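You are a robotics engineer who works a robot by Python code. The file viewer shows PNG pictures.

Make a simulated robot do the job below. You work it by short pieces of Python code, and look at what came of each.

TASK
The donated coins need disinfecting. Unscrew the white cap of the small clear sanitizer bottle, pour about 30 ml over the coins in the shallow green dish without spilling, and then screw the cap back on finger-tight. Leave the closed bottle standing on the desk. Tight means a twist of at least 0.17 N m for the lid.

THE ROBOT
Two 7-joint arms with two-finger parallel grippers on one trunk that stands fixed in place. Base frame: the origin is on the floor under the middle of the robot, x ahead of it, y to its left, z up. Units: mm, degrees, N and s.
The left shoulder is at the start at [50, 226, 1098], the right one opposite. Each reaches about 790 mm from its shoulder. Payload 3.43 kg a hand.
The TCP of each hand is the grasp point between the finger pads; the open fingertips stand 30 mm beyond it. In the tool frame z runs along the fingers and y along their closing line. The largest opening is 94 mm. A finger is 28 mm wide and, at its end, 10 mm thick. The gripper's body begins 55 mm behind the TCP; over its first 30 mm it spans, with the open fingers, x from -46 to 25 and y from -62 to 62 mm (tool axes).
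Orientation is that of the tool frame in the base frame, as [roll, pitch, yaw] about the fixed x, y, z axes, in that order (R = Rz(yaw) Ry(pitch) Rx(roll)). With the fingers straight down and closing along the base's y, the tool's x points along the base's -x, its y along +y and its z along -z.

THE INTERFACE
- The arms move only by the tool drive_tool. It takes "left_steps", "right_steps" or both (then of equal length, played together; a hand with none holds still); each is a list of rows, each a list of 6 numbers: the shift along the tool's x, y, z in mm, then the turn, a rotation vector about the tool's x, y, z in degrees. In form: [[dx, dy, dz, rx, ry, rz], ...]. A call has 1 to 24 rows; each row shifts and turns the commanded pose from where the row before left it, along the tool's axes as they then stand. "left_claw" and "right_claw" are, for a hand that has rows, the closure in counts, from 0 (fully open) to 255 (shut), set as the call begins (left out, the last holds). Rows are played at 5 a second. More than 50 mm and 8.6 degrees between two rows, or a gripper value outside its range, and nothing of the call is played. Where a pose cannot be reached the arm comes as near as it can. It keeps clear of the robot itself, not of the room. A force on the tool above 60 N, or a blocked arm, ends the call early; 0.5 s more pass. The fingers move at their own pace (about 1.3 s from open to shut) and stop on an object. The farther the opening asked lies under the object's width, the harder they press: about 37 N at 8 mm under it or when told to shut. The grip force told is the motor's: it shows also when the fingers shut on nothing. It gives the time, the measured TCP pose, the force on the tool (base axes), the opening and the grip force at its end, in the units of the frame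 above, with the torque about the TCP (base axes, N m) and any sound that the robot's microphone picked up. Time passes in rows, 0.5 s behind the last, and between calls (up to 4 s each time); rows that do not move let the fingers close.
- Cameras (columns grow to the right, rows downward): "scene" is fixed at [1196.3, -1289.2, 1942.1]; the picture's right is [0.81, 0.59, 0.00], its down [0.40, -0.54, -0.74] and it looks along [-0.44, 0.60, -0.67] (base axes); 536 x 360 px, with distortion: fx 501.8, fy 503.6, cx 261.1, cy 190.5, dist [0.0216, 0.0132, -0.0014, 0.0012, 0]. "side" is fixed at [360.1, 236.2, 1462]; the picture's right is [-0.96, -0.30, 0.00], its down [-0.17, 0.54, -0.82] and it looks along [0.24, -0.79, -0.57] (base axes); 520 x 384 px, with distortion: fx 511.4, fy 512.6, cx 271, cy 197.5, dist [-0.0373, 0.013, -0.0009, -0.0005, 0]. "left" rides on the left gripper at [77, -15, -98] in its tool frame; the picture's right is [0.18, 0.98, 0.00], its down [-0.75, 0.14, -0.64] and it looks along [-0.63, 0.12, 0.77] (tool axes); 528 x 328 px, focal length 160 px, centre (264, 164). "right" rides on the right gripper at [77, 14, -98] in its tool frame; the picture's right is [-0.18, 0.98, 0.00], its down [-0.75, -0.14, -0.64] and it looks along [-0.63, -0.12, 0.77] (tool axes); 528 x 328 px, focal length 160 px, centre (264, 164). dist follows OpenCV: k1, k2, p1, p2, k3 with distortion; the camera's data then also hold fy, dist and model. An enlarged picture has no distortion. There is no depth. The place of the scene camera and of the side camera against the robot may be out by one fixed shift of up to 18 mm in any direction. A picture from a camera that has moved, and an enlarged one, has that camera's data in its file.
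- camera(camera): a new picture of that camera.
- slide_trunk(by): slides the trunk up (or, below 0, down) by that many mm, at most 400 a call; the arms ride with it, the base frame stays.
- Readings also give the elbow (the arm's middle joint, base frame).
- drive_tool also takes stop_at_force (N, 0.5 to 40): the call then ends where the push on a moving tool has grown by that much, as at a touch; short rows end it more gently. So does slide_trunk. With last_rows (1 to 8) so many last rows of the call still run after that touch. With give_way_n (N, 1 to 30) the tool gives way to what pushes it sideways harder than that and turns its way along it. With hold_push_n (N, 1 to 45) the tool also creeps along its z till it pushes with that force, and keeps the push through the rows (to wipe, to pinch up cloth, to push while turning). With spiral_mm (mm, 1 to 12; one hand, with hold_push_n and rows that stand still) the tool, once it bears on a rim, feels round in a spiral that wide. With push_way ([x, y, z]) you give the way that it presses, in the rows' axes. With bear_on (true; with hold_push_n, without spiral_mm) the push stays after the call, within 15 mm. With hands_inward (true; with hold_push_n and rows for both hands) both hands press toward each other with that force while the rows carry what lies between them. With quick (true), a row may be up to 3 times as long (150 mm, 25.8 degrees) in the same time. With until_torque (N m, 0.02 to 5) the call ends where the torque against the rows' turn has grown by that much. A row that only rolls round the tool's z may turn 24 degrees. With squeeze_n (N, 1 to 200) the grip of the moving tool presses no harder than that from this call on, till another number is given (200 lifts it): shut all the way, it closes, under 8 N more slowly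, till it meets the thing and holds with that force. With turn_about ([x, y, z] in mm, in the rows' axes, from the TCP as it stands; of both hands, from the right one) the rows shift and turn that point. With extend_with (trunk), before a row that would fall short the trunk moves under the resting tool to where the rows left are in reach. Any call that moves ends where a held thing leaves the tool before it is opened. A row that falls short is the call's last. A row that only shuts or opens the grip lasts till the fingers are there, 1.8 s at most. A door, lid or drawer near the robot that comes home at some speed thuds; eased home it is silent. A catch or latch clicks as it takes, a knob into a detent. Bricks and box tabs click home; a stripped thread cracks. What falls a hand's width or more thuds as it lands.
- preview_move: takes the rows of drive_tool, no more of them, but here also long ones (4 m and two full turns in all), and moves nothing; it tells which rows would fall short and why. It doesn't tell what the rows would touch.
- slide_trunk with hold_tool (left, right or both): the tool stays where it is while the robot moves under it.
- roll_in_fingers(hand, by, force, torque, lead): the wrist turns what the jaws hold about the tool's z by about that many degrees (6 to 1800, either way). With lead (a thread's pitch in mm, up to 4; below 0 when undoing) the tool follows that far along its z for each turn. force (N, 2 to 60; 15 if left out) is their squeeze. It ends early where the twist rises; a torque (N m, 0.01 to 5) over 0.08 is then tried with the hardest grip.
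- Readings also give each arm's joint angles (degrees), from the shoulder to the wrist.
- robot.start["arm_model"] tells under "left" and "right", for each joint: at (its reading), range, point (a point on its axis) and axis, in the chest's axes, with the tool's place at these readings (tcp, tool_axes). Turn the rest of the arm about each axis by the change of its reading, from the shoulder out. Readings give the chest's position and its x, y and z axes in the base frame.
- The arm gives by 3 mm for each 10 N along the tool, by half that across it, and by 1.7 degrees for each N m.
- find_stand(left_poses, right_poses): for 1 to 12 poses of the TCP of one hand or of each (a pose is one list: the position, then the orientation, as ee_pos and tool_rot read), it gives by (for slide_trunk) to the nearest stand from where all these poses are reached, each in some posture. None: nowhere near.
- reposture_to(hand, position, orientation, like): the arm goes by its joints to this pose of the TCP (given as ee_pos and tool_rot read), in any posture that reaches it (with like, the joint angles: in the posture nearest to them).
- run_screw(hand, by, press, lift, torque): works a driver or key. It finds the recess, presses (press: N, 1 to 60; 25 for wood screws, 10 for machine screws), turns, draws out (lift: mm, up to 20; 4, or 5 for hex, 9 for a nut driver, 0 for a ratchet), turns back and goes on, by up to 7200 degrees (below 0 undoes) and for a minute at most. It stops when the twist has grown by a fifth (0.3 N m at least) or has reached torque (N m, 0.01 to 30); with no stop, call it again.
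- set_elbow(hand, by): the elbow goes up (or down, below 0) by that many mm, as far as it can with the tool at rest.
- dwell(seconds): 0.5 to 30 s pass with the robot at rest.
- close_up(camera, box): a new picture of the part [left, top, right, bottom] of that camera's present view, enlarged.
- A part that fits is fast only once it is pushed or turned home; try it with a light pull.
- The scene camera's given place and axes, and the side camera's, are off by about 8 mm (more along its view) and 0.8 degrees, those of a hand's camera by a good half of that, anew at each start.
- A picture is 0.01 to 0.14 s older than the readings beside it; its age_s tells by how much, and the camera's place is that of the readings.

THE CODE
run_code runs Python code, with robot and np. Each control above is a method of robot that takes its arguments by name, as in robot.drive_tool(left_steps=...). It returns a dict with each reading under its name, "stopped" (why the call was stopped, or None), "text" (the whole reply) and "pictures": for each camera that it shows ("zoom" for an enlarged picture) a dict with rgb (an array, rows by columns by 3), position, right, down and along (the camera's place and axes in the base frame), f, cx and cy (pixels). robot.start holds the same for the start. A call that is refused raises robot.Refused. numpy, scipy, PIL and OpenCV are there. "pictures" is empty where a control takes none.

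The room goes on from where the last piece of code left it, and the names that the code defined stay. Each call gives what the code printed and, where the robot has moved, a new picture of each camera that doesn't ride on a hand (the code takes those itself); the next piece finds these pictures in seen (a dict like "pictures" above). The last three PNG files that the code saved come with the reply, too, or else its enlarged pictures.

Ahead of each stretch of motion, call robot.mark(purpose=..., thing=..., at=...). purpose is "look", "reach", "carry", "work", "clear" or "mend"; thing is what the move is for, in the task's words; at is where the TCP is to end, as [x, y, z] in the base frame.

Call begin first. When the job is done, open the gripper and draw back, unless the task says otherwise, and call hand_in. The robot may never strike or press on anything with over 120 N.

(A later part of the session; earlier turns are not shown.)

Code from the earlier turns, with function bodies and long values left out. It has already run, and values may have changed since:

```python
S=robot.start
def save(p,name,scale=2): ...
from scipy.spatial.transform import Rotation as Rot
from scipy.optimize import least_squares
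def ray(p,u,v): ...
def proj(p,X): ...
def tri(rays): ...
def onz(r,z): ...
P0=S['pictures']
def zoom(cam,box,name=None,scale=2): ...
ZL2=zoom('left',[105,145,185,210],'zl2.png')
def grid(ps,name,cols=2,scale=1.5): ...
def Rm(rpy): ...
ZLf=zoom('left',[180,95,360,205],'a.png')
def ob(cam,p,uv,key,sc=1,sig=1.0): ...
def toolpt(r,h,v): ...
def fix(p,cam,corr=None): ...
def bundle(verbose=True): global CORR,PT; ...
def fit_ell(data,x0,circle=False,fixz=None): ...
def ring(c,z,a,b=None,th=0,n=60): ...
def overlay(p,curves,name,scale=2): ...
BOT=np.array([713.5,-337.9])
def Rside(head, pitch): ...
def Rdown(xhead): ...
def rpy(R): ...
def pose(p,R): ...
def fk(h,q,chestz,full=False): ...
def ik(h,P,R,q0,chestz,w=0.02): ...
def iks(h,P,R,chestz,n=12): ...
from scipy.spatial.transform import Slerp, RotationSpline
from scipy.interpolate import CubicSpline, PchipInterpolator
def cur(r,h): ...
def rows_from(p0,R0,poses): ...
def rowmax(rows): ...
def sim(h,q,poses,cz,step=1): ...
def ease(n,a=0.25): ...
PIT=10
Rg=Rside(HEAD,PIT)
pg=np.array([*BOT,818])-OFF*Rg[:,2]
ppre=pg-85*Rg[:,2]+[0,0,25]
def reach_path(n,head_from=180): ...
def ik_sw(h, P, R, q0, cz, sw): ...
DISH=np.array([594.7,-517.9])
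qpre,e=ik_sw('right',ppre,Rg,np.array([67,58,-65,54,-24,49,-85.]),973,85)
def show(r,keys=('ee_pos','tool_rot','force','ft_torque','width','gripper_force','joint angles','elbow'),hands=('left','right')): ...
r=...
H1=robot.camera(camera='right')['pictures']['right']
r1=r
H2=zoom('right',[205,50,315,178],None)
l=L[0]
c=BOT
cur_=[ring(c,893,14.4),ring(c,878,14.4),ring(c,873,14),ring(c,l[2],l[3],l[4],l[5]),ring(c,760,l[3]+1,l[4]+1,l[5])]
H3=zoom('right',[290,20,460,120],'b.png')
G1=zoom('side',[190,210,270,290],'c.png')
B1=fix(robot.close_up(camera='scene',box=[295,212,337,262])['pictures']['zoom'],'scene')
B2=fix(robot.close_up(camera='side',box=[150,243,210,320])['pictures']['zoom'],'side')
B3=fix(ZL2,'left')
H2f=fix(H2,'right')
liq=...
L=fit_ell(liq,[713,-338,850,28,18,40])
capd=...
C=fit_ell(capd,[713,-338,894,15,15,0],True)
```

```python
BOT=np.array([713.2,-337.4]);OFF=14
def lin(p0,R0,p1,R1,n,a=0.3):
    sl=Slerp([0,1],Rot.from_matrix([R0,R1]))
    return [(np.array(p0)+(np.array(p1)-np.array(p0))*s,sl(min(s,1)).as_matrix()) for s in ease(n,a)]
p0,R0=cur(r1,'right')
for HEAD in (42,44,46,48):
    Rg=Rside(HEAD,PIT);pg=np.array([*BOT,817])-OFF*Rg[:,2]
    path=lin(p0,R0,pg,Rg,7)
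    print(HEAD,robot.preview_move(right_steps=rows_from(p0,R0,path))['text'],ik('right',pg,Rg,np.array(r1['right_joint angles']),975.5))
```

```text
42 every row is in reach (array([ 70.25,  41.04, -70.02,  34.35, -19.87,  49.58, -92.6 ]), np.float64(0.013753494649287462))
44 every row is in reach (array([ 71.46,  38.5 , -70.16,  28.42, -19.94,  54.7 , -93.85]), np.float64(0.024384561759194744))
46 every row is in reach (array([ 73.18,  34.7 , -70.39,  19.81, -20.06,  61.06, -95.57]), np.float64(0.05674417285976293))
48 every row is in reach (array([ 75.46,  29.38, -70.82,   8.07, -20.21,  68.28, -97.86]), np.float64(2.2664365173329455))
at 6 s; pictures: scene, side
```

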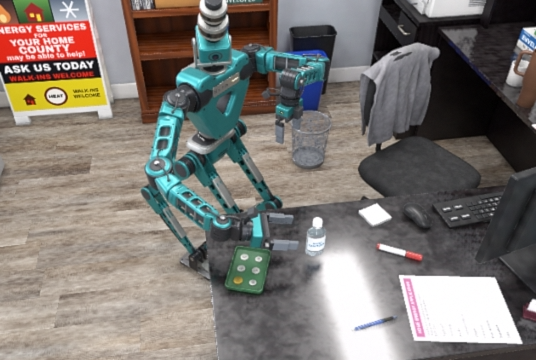

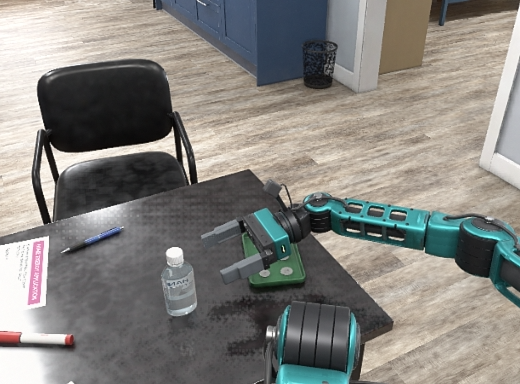

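```python
HEAD=44
Rg=Rside(HEAD,PIT);pg=np.array([*BOT,817])-OFF*Rg[:,2]
robot.mark(purpose='reach',thing='small clear sanitizer bottle',at=[float(v) for v in pg])
path=lin(p0,R0,pg,Rg,7)
r=robot.drive_tool(right_steps=rows_from(p0,R0,path),right_claw=85);show(r,hands=['right'])
def err(r,h,P,R):
    p,Q=cur(r,h);return (p-P).round(1),Rot.from_matrix(Q@R.T).as_rotvec(degrees=True).round(2)
print(pg,err(r,'right',pg,Rg))
H=zoom('right',[150,10,380,215],None)
def bmodel(c,th=48.3): return [ring(c,893.5,14.4),ring(c,878.5,14.4),ring(c,873,14),ring(c,848.5,27.24,18.77,th),ring(c,760,28.3,19.8,th)]
overlay(fix(H,'right'),bmodel(BOT),'a.png',2)
zoom('side',[130,220,260,330],'b.png');
```

```text
t 7.3 stopped None chest [0.0, 1.5, 975.5]
  right {'ee_pos': [703.8, -347.0, 819.7], 'tool_rot': [-178.2, -80.1, 41.9], 'force': [0.1, 0.0, -0.5], 'ft_torque': [-0.01, 0.0, -0.01], 'width': 62.8, 'gripper_force': 0.1, 'joint angles': [71.1, 38.7, -69.1, 29.1, -20.8, 54.3, -93.2], 'elbow': [290.4, -398.9, 900.8]}
[ 703.28 -346.98  819.43] (array([ 0.5, -0. ,  0.3]), array([ 0.3 ,  0.14, -0.33]))
at 7 s; pictures: scene, side, a.png, b.png
```

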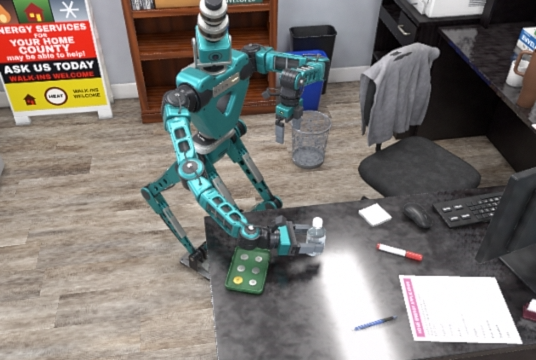

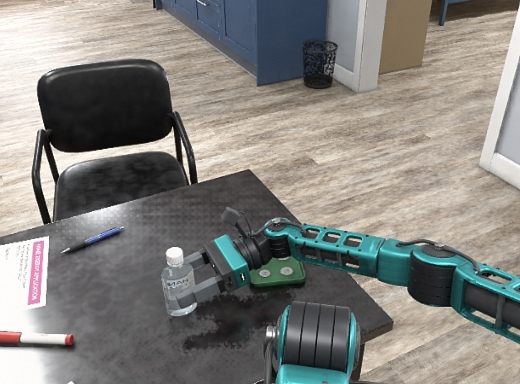

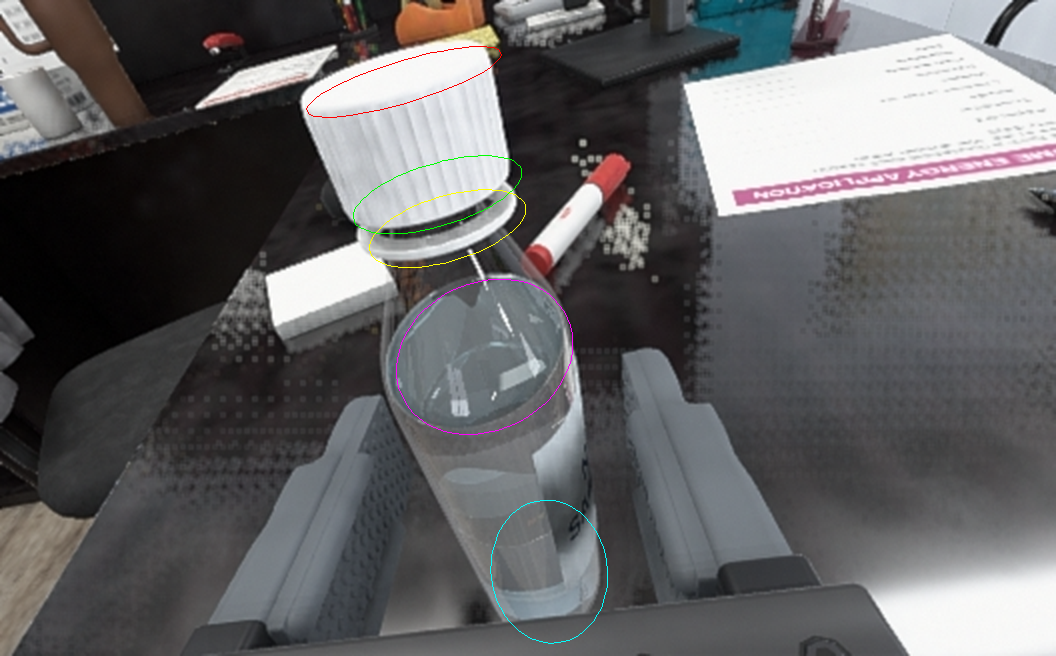

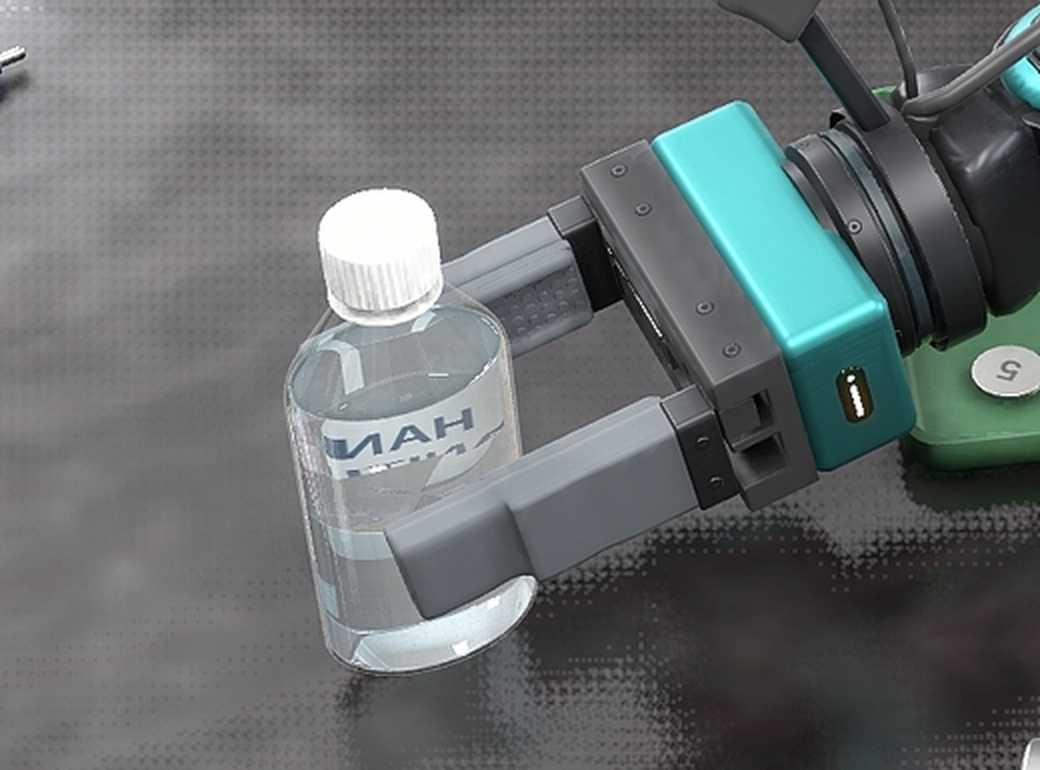

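```python
Hpre=H
r=robot.drive_tool(right_steps=[[0,0,0,0,0,0]]*5,right_claw=255,squeeze_n=36);print(r['text'])
print(err(r,'right',pg,Rg));rG=r
H=zoom('right',[150,10,380,215],None)
overlay(fix(H,'right'),bmodel(BOT),'a.png',2)
Z=zoom('side',[130,220,260,330],None);overlay(fix(Z,'side'),bmodel(BOT),'b.png',2)
```

```text
clock: 8.9
left_ee_pos: [408.0, -38.7, 927.2]
left_tool_rot: [179.9, 0.0, 180.0]
left_force: [0.4, 0.9, 0.6]
left_mean force: [-0.03, 0.01, -0.01]
left_ft_torque: [-0.02, -0.04, -0.01]
left_width: 94.0
left_gripper_force: 0.0
left_joint angles: [97.5, 5.2, -72.4, 85.3, 96.3, -108.7, 82.3]
left_elbow: [350.7, 235.3, 1020.8]
right_ee_pos: [703.6, -347.2, 820.0]
right_tool_rot: [-178.8, -80.1, 42.4]
right_force: [0.0, 0.1, 0.6]
right_mean force: [-0.03, 0.12, 0.07]
right_ft_torque: [-0.04, 0.0, -0.01]
right_width: 40.3
right_gripper_force: 36.9
right_joint angles: [71.1, 38.8, -69.1, 29.2, -20.8, 54.1, -93.2]
right_elbow: [286.2, -401.0, 899.9]
right joints allow a turn about the tool's z of: [280.0, -80.0]
trunk travel left (down, up): [-1.0, 266.0]
chest position: [-0.1, 1.4, 975.5]
chest axes: [[1.0, 0.0, 0.0], [0.0, 1.0, 0.0], [0.0, 0.0, 1.0]]
(array([ 0.3, -0.2,  0.6]), array([ 0.22,  0.07, -0.42]))
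at 9 s; pictures: scene, side, a.png, b.png
```

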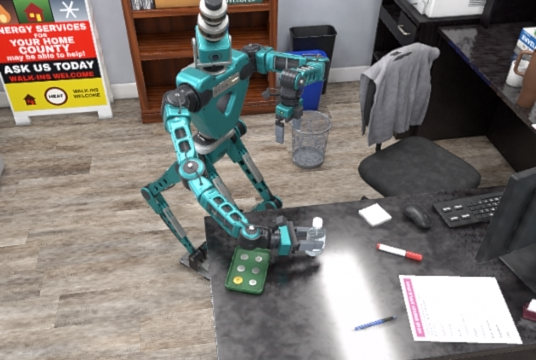

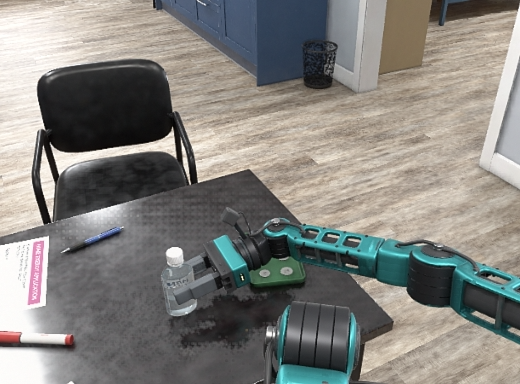

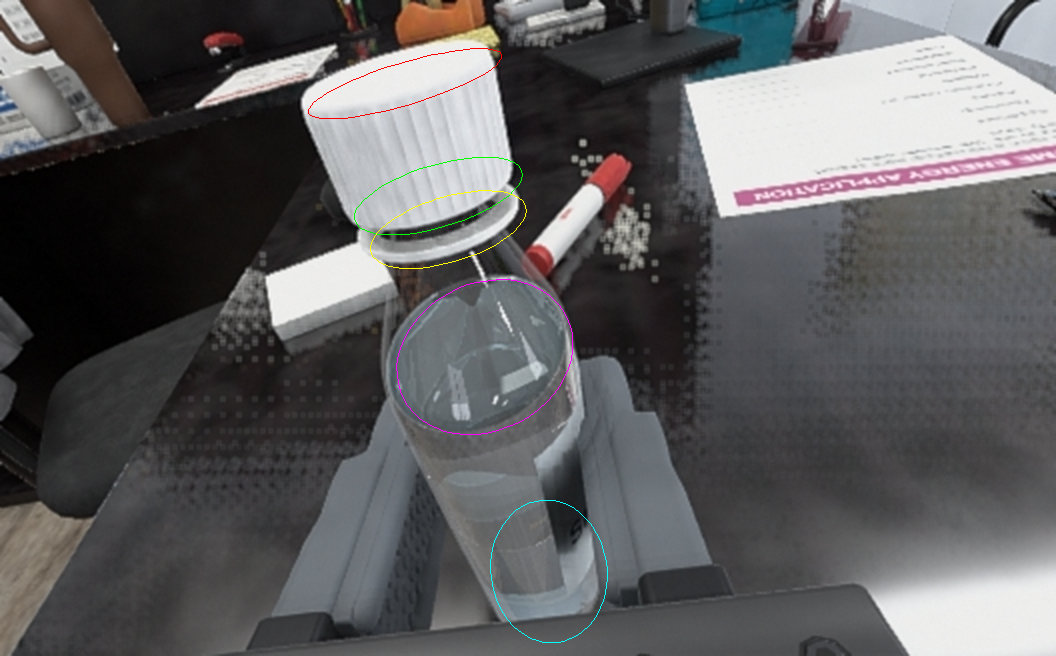

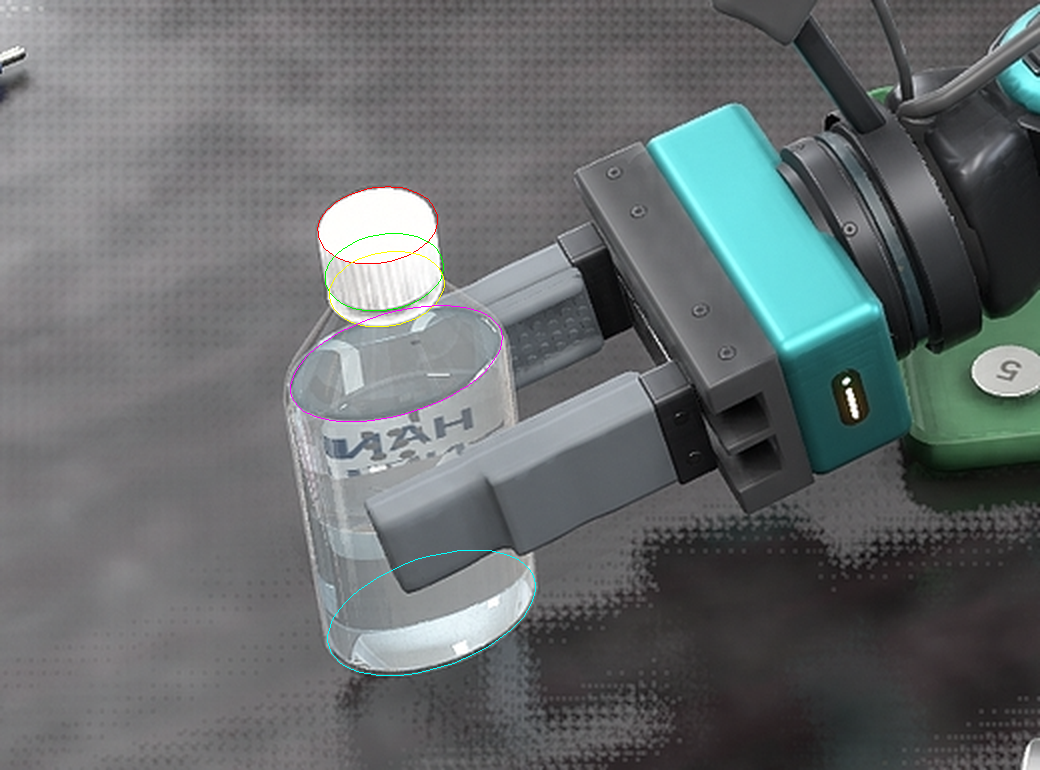

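```python
pT,RT=cur(rG,'right')
# bottle frame (origin: cap top on the axis; z up; x along the hand's heading) in the right tool frame
def Rz(a): return Rot.from_euler('z',a,degrees=True).as_matrix()
def Ry(a): return Rot.from_euler('y',a,degrees=True).as_matrix()
cap_t=RT.T@(np.array([712.9,-336.9,893.7])-pT);Rb_t=RT.T@Rz(44)
print(cap_t,Rb_t)
def Rpose(capP,head,tilt=0,pt=np.zeros(3)):
    # right tool pose that puts bottle point pt (bottle frame) at capP
    Rb=Rz(head)@Ry(tilt);R=Rb@Rb_t.T
    return np.array(capP,float)-Rb@pt-R@cap_t,R
CM=np.array([470,-95,895.])
LIP=np.array([11,0,-2.])
keys={'grasp':(pT,RT),'mid':Rpose([600,-220,935],57),'M70':Rpose(CM,70),'M80':Rpose(CM,80),'mid2':Rpose([540,-310,940],50),'p0':Rpose([*DISH,935],25,0,LIP),'p30':Rpose([*DISH,900],25,30,LIP),'p60':Rpose([585,-522,850],25,60,LIP),'p77':Rpose([585,-522,822],25,77,LIP)}
for sw in (55,80,105):
    q=np.array(rG['right_joint angles']);print('sw',sw)
    for k,(P,R) in keys.items():
        q,e=ik_sw('right',P,R,q,975.5,sw);print('  ',k,P.round(0),q.round(0),round(e,1),fk('right',q,975.5,True)[2][3].round(0))
qL=np.array(rG['left_joint angles'])
for dz in (16,56):
    q,e=ik('left',CM+[0,0,dz],Rdown(180),qL,975.5);print(q,e)
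```

```text
[74.98 -1.32  0.96] [[ 0.17 -0.    0.99]
 [-0.01 -1.   -0.  ]
 [ 0.99 -0.01 -0.17]]
sw 55
   grasp [ 704. -347.  820.] [ 65.  36. -43.  29. -46.  57. -87.] 0.0 [ 287. -391.  882.]
   mid [ 593. -232.  861.] [ 43.  47. -30.  82. -61.  49. -60.] 0.0 [ 207. -442.  831.]
   M70 [ 466. -108.  821.] [ 25.  46. -29. 110. -71.  42. -53.] 0.0 [ 159. -437.  786.]
   M80 [ 469. -109.  821.] [ 31.  44. -32. 102. -60.  53. -63.] 0.0 [ 182. -431.  793.]
   mid2 [ 532. -321.  866.] [ 20.  56.  -5.  93. -61.  51. -58.] 0.0 [ 127. -476.  821.]
   p0 [ 573. -529.  863.] [ 27.  61.  -4.  65. -58.  49. -66.] 0.0 [ 135. -491.  853.]
   p30 [ 543. -543.  850.] [ 40.  66. -12.  66. -87.  70. -43.] 0.0 [ 147. -501.  890.]
   p60 [ 518. -554.  836.] [  63.   62.  -33.   58. -107.   94.  -38.] 0.0 [ 194. -489.  922.]
   p77 [ 517. -555.  830.] [  76.   53.  -44.   45. -119.  105.  -41.] 0.0 [ 240. -461.  943.]
sw 80
   grasp [ 704. -347.  820.] [ 72.  39. -72.  29. -18.  54. -94.] 0.0 [ 288. -402.  904.]
   mid [ 593. -232.  861.] [ 63.  58. -65.  82. -30.  37. -78.] 0.0 [ 209. -475.  903.]
   M70 [ 466. -108.  821.] [ 49.  60. -63. 110. -39.  25. -74.] 0.0 [ 182. -480.  874.]
   M80 [ 469. -109.  821.] [ 54.  57. -66. 102. -32.  39. -82.] 0.0 [ 201. -471.  876.]
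   mid2 [ 532. -321.  866.] [ 34.  73. -36.  93. -31.  38. -76.] 0.0 [ 120. -512.  901.]
   p0 [ 573. -529.  863.] [ 39.  74. -36.  65. -26.  40. -81.] 0.0 [ 123. -514.  910.]
   p30 [ 543. -543.  850.] [ 63.  77. -56.  66. -65.  57. -46.] 0.0 [ 129. -518.  948.]
   p60 [ 518. -554.  836.] [ 87.  69. -76.  58. -85.  82. -36.] 0.0 [ 177. -502.  973.]
   p77 [ 517. -555.  830.] [ 91.  58. -80.  45. -96.  95. -38.] 0.0 [ 228. -473.  981.]
sw 105
   grasp [ 704. -347.  820.] [  80.   39. -101.   29.   11.   53. -102.] 0.0 [ 293. -403.  927.]
   mid [ 593. -232.  861.] [  94.   59. -111.   82.   13.   34. -106.] 0.0 [ 222. -476.  980.]
   M70 [ 466. -108.  821.] [  91.   61. -115.  110.   24.   22. -127.] 0.0 [ 215. -481.  969.]
   M80 [ 469. -109.  821.] [  90.   57. -112.  102.   10.   35. -115.] 0.0 [ 229. -472.  967.]
   mid2 [ 532. -321.  866.] [ 106.   77. -123.   93.   11.   34. -107.] 0.0 [ 135. -518.  988.]
   p0 [ 573. -529.  863.] [  92.   78. -109.   65.   12.   38. -102.] 0.0 [ 132. -519.  972.]
   p30 [ 543. -543.  850.] [ 123.   76. -135.   66.  -37.   46.  -58.] 0.0 [ 132. -517. 1012.]
   p60 [ 518. -554.  836.] [ 118.   66. -127.   58.  -62.   70.  -40.] 0.0 [ 176. -498. 1028.]
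   p77 [ 517. -555.  830.] [ 108.   57. -117.   45.  -73.   86.  -39.] 0.0 [ 226. -469. 1023.]
[  98.82   -8.78  -76.62   57.64   91.06 -104.77   67.57] 0.010917261329654494
[ 103.31  -10.64  -74.54   52.6    92.85 -108.11   65.46] 0.01446159330375838
at 9 s; pictures: none, as the robot has not moved
```

```python
MH=75.
def spline_path(W,n,a=0.25,wts=None):
    W=np.array(W,float);d=np.linalg.norm(np.diff(W[:,:3],axis=0),axis=1) if wts is None else np.array(wts,float)
    t=np.concatenate([[0],np.cumsum(d)]);t/=t[-1]
    f=PchipInterpolator(t,W)
    return f(np.minimum(ease(n,a),1))
c0=pT+RT@cap_t
N=20
W=spline_path([[*c0,44],[c0[0]-3,c0[1]+1,c0[2]+22,44],[670,-300,933,49],[560,-185,925,64],[*CM,MH]],N,0.25,[45,60,160,135])
pathR=[Rpose(w[:3],w[3]) for w in W]
rowsR=rows_from(pT,RT,pathR)
pL,RL=cur(rG,'left')
LH0=-46.
pLpre=CM+[0,0,16+40]
n1=5
pathL=[(pL+(pLpre-pL)*s,Rdown(180-a)) for s,a in zip(ease(n1,0.3),np.cumsum([3,6,8,8.3,8.3]))]
rowsL=rows_from(pL,RL,pathL)
rest=(180-33.9)-LH0
w=np.array([12,16,18,18,18,18,18,18,18,16,12,8,4.]);w*=rest/w.sum()
rowsL+=[[0,0,0,0,0,float(a)] for a in w]
rowsL+=[[0,0,0,0,0,0]]*(N-len(rowsL))
print(rowmax(rowsR),rowmax(rowsL[:5]),w)
pv=robot.preview_move(left_steps=rowsL,right_steps=rowsR);print(pv['text'])
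if 'every row is in reach' in pv['text']:
    robot.mark(purpose='carry',thing='small clear sanitizer bottle',at=[float(v) for v in pathR[-1][0]])
    r=robot.drive_tool(left_steps=rowsL,right_steps=rowsR,left_claw=120);print(r['text'])
    print(err(r,'right',*pathR[-1]),err(r,'left',pLpre,Rdown(LH0)))
    HL=robot.camera(camera='left')['pictures']['left'];save(HL,'a.png')
    HR=robot.camera(camera='right')['pictures']['right'];save(HR,'b.png')
```

```text
(np.float64(29.6), np.float64(2.8)) (np.float64(23.7), np.float64(8.3)) [11.88 15.84 17.82 17.82 17.82 17.82 17.82 17.82 17.82 15.84 11.88  7.92  3.96]
every row is in reach
clock: 13.2
left_ee_pos: [470.0, -94.4, 951.3]
left_tool_rot: [179.9, 0.0, -45.3]
left_force: [-0.5, 0.2, 0.1]
left_ft_torque: [0.0, -0.03, -0.03]
left_width: 50.2
left_gripper_force: 0.1
left_joint angles: [105.5, -10.0, -78.8, 52.7, 97.5, -105.8, -160.2]
left_elbow: [336.0, 153.6, 1058.0]
right_ee_pos: [466.3, -109.5, 822.6]
right_tool_rot: [-177.0, -80.3, 71.8]
right_force: [-0.2, 0.3, -3.4]
right_ft_torque: [-0.03, 0.05, -0.01]
right_width: 40.3
right_gripper_force: 37.2
right_joint angles: [60.2, 60.7, -75.6, 105.8, -23.5, 30.1, -87.7]
right_elbow: [194.9, -480.1, 899.1]
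left joints allow a turn about the tool's z of: [10.0, -340.0]
right joints allow a turn about the tool's z of: [310.0, -110.0]
trunk travel left (down, up): [-1.0, 266.0]
chest position: [0.7, -0.3, 977.9]
chest axes: [[1.0, 0.0, -0.0002], [0.0, 1.0, 0.0], [0.0002, 0.0, 1.0]]
(array([-1. , -0.9,  1.3]), array([0.28, 0.23, 0.17])) (array([0. , 0.6, 0.3]), array([-0.07,  0.07,  0.7 ]))
at 13 s; pictures: scene, side, a.png, b.png
```

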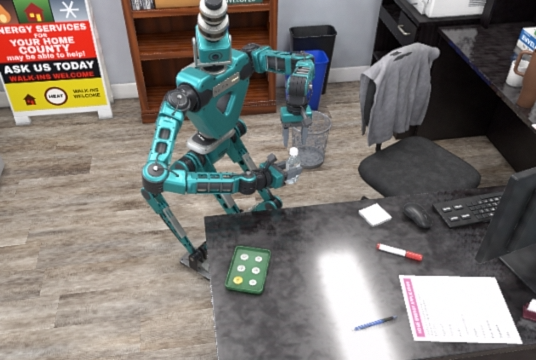

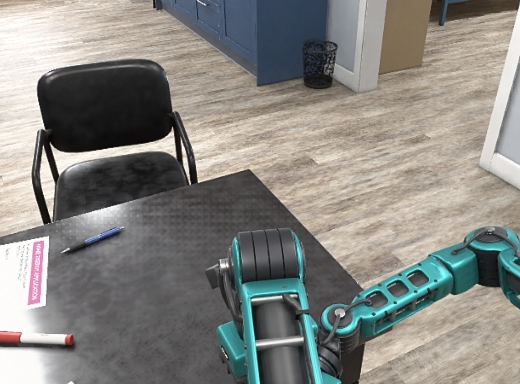

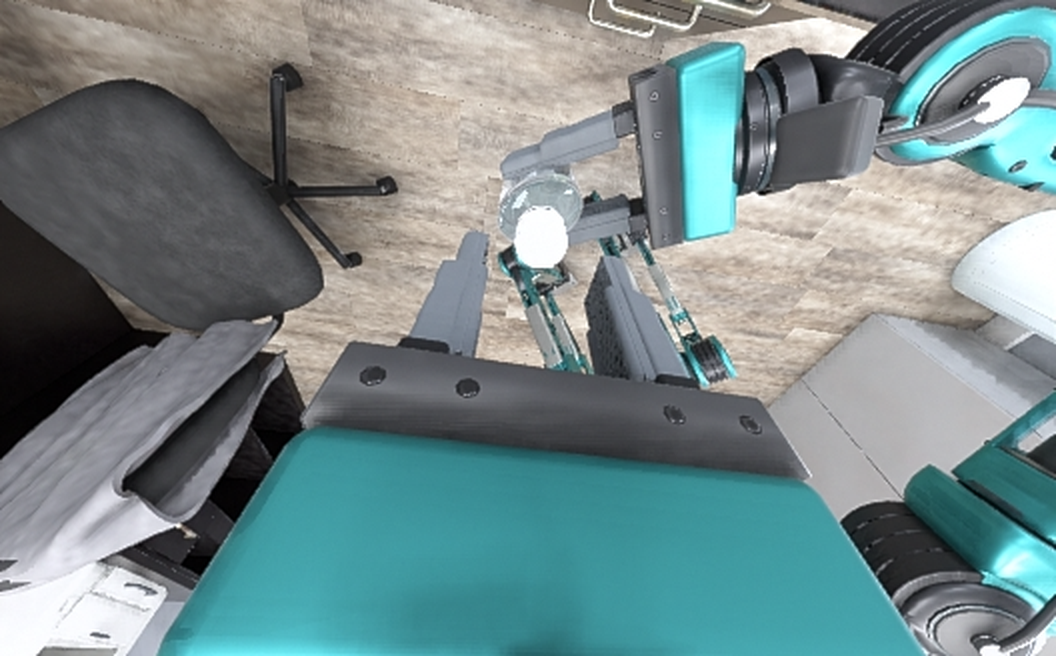

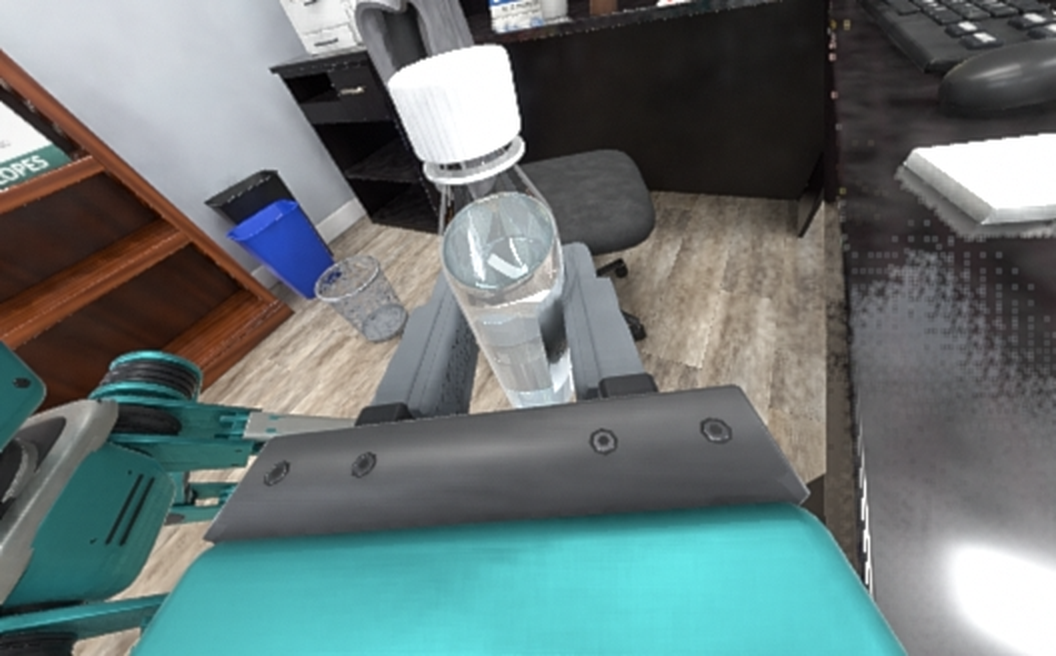

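```python
rM=robot.dwell(seconds=2);show(rM,keys=('ee_pos','tool_rot','mean force'))
def bcurves(r,lev=-45.2):
    p,R=cur(r,'right');o=p+R@cap_t;Rb=R@Rb_t
    loc=[ring([0,0],0,14.4),ring([0,0],-15,14.4),ring([0,0],-20,14),ring([0,0],lev,27.24,18.77,4),ring([0,0],-134,28.3,19.8,4)]
    return [o+c@Rb.T for c in loc]
def fcurves(r,h):
    w=r[h+'_width']/2
    return [np.array([toolpt(r,h,v) for v in [(14,s*w,5),(14,s*w,30),(-14,s*w,30),(-14,s*w,5)]]) for s in(-1,1)]
A1=fix(zoom('left',[220,65,330,155]),'left');overlay(A1,bcurves(rM)+fcurves(rM,'left'),'a.png')
A2=fix(zoom('right',[150,10,380,215]),'right');overlay(A2,bcurves(rM)+fcurves(rM,'right'),'b.png')
A3=fix(zoom('scene',[265,125,325,190]),'scene');overlay(A3,bcurves(rM)+fcurves(rM,'left'),'c.png')
p,R=cur(rM,'right');print(p+R@cap_t,(R@Rb_t)[:,2])
```

```text
t 15.2 stopped None chest [0.8, -0.3, 977.9]
  left {'ee_pos': [470.0, -94.6, 951.3], 'tool_rot': [179.9, 0.0, -45.3], 'mean force': [0.03, 0.13, 0.04]}
  right {'ee_pos': [466.5, -109.8, 822.6], 'tool_rot': [-177.0, -80.3, 71.7], 'mean force': [-0.05, 0.07, -3.02]}
[469.45 -96.54 896.35] [ 0. -0.  1.]
at 15 s; pictures: scene, side, a.png, b.png, c.png
```

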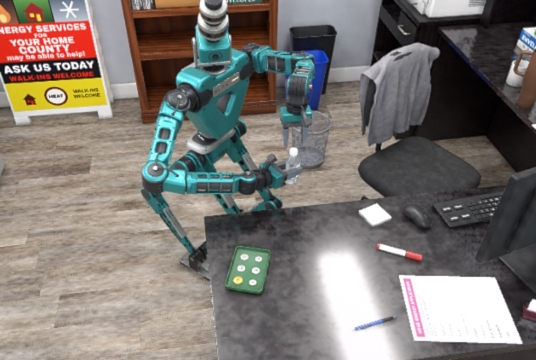

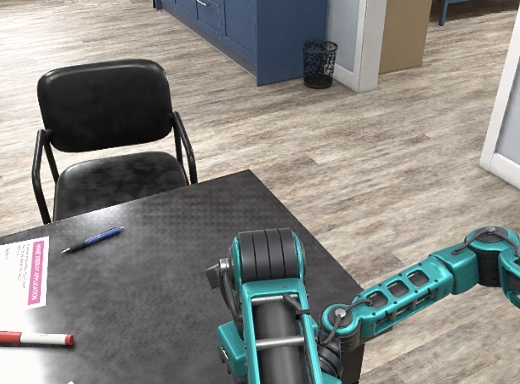

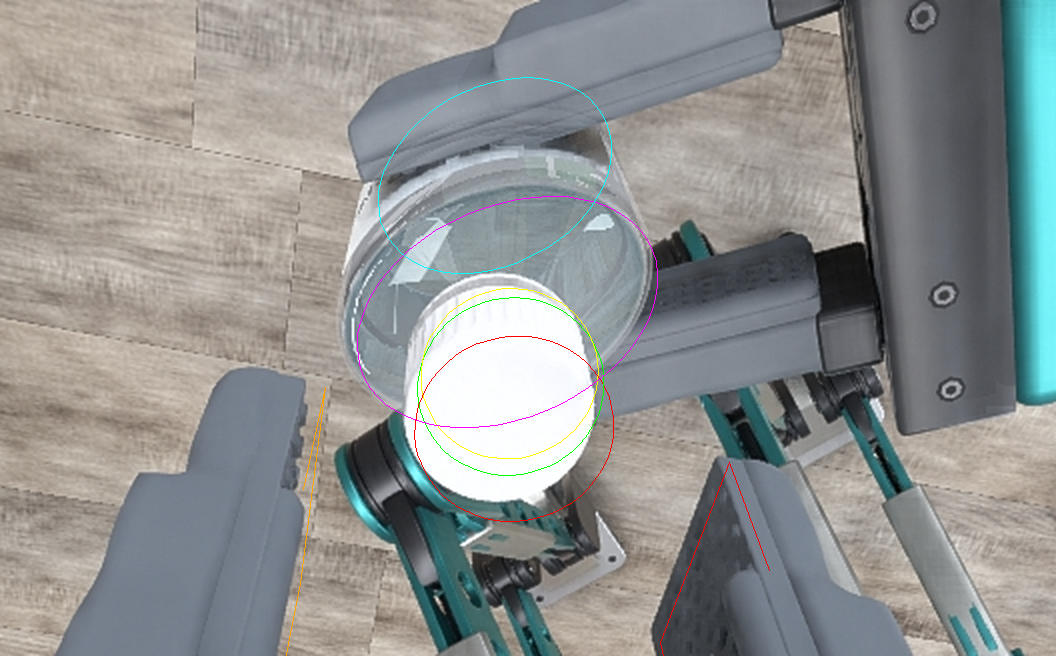

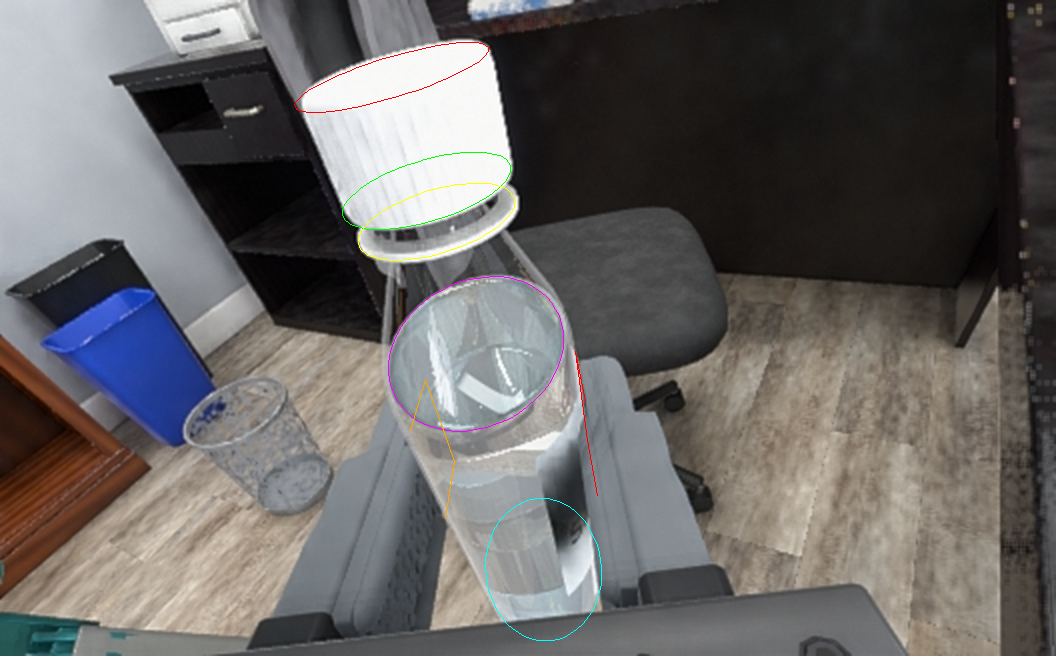

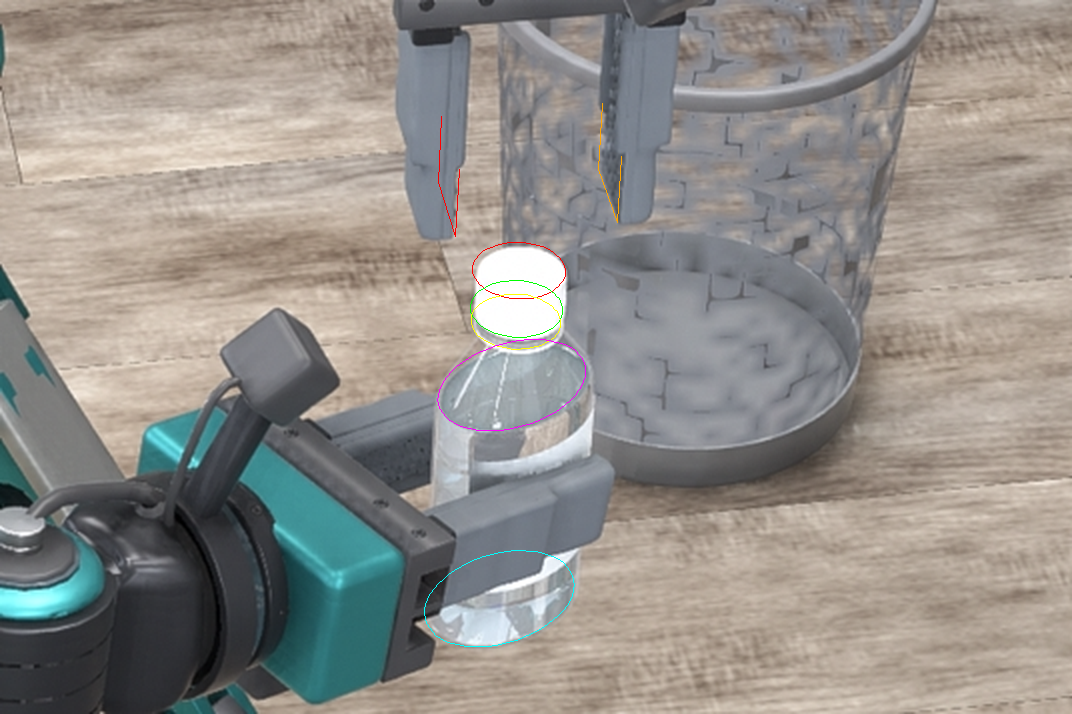

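```python
def camtool(p,r,h):
    P,R=cur(r,h);return R.T@(np.array(p['position'])-P),R.T@p['right'],R.T@p['along']
np.set_printoptions(precision=3)
print(camtool(P0['left'],S,'left'));print(camtool(HL,rM,'left'))
A1r=zoom('left',[220,90,320,185]);print(camtool(A1r,rM,'left'))
print(camtool(P0['right'],S,'right'));print(camtool(Hpre,rG,'right'))
overlay(fix(A1r,'left'),fcurves(rM,'left'),'a.png')
A4=zoom('left',[248,95,294,140],'b.png')
A5=zoom('left',[170,160,400,230],'c.png')
```

```text
(array([ 78.2  , -14.127, -99.025]), array([0.185, 0.983, 0.002]), array([-0.631,  0.117,  0.767]))
(array([ 78.334, -16.149, -98.428]), array([0.181, 0.983, 0.002]), array([-0.629,  0.115,  0.769]))
(array([ 78.405, -16.078, -98.428]), array([0.182, 0.983, 0.002]), array([-0.629,  0.115,  0.769]))
(array([ 78.668,  14.668, -96.337]), array([-0.185,  0.983,  0.001]), array([-0.632, -0.12 ,  0.765]))
(array([ 76.828,  12.752, -97.515]), array([-0.186,  0.983,  0.002]), array([-0.63 , -0.121,  0.767]))
at 15 s; pictures: a.png, b.png, c.png
```

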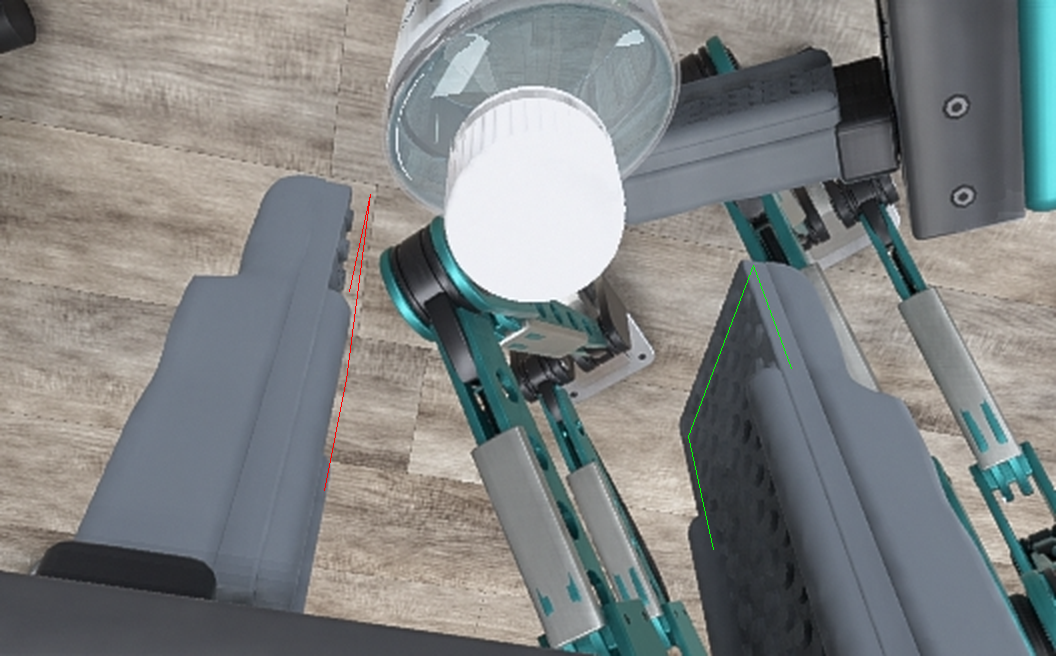

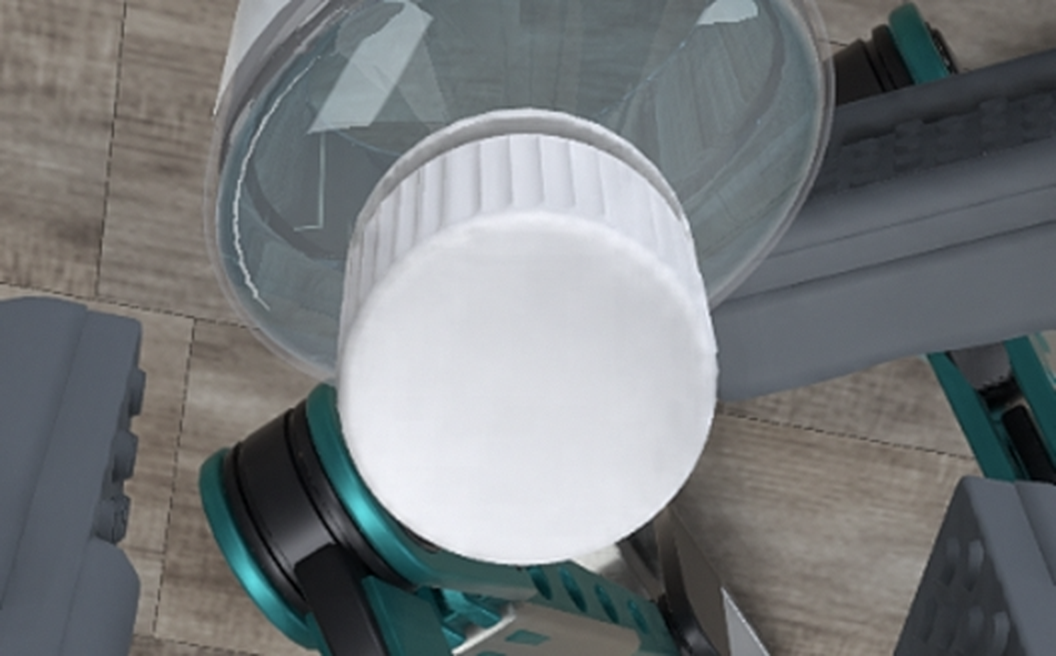

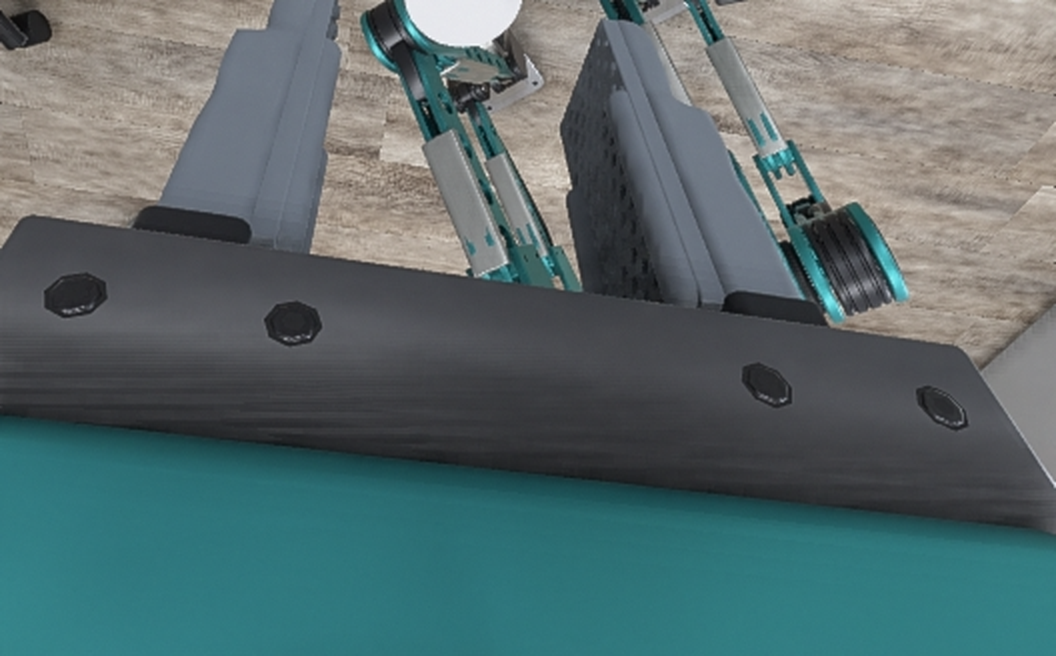

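```python
def mount_from(p,r,h):
    P,R=cur(r,h);q=fix(p,h)
    return R.T@(q['position']-P),R.T@np.stack([q['right'],q['down'],q['along']],1)
MT={'left':mount_from(P0['left'],S,'left'),'right':mount_from(P0['right'],S,'right')}
def intool(p,h,m=None):
    t,A=m or MT[h];q=dict(p);q['position']=t;q['right'],q['down'],q['along']=A.T;return q
def inbase(p,h,r):
    t,A=MT[h];P,R=cur(r,h);q=dict(p);q['position']=P+R@t;q['right'],q['down'],q['along']=(R@A).T;return q
fobs=[(ZLf,(231,105),(1,-1,94.0)),(ZLf,(229,266),(-1,-1,94.0)),(ZLf,(838,221),(1,1,94.0)),(ZLf,(776,358),(-1,1,94.0)),
      (A1r,(352,186),(1,-1,50.2)),(A1r,(746,260),(1,1,50.2)),(A1r,(680,427),(-1,1,50.2))]
def fitmount(h,fobs):
    t0,A0=MT[h]
    def mk(x): return (t0+x[:3],A0@Rot.from_rotvec(x[3:6],degrees=True).as_matrix())
    def res(x):
        r=[]
        for p,uv,(sx,sy,w) in fobs:
            r+=list((proj(intool(p,h,mk(x)),[sx*x[7],sy*(w/2+x[6]),30])[0]*2-uv)/2)
        return np.array(r+list(x[:3]/1.5)+list(x[3:6]/0.2)+[(x[6]-.5)/.5,(x[7]-14)/.3])
    s=least_squares(res,[0,0,0,0,0,0,.5,14]);print(s.x,s.fun[:-8]*2);return mk(s.x)
MT['left']=fitmount('left',fobs);print(MT['left'][0])
cap_pts=[(338,385),(350,460),(400,527),(470,559),(530,565),(600,551),(670,500),(708,435),(717,370),(700,300),(650,243),(590,215),(530,209),(460,220),(400,260),(355,320)]
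A4t=intool(A4,'left')
for z in (53,55,57): print(fit_ell([(A4t,cap_pts)],[0,0,z,14.5,14.5,0],True,z))
pl,Rl=cur(rM,'left');p,R=cur(rM,'right');print('model cap in left tool',Rl.T@(p+R@cap_t-pl))
```

```text
[ 0.811 -0.62  -1.701 -0.002  0.04  -0.072  0.857 13.854] [-0.138  1.079 -0.636  0.174  4.199  0.01  -0.302  0.569  0.75  -0.202 -3.317 -0.894 -0.25  -0.392]
[  74.413  -18.853 -104.167]
(array([   3.139,    0.634,   53.   ,   13.73 ,   14.5  , -183.54 ]), np.float64(0.14484141626449742))
(array([  2.232,   0.882,  55.   ,  13.904,  14.5  , 102.775]), np.float64(0.14668456557218648))
(array([   1.325,    1.13 ,   57.   ,   14.079,   14.5  , -378.629]), np.float64(0.14852771487987446))
model cap in left tool [ 0.992  1.662 54.948]
at 15 s; pictures: none, as the robot has not moved
```

```python
d=np.array([2.0,1.0,39.3])
robot.mark(purpose='reach',thing='white cap',at=[float(v) for v in pl+Rl@d])
s=np.diff(np.concatenate([[0],ease(5,0.3)]))
rows=[[float(v) for v in d*k]+[0,0,0] for k in s]
print(robot.preview_move(left_steps=rows)['text'])
r=robot.drive_tool(left_steps=rows,left_claw=142);show(r,keys=('ee_pos','tool_rot','force','width','joint angles'))
r2=r
pl2,Rl2=cur(r,'left');p,R=cur(r,'right');print('moved',Rl.T@(pl2-pl),'model cap in left tool',Rl2.T@(p+R@cap_t-pl2))
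A6=zoom('left',[230,110,310,190],'a.png')
A7=zoom('right',[150,0,310,110],None);overlay(inbase(A7,'right',r),bcurves(r)[:3]+fcurves(r,'left'),'b.png')
A8=fix(zoom('scene',[275,135,315,170]),'scene');overlay(A8,bcurves(r)[:3]+fcurves(r,'left'),'c.png')
```

```text
every row is in reach
t 16.7 stopped None chest [0.8, -0.3, 977.9]
  left {'ee_pos': [470.1, -95.7, 912.4], 'tool_rot': [179.9, 0.1, -45.3], 'force': [0.2, -0.2, -0.1], 'width': 41.3, 'joint angles': [101.1, -8.7, -80.3, 57.1, 95.1, -102.6, -158.1]}
  right {'ee_pos': [466.5, -109.8, 822.7], 'tool_rot': [-177.0, -80.3, 71.7], 'force': [-0.3, 0.3, -2.3], 'width': 40.3, 'joint angles': [60.2, 60.7, -75.6, 105.8, -23.4, 30.1, -87.7]}
moved [ 0.852  0.635 38.901] model cap in left tool [ 0.168  1.027 15.947]
at 17 s; pictures: scene, side, a.png, b.png, c.png
```

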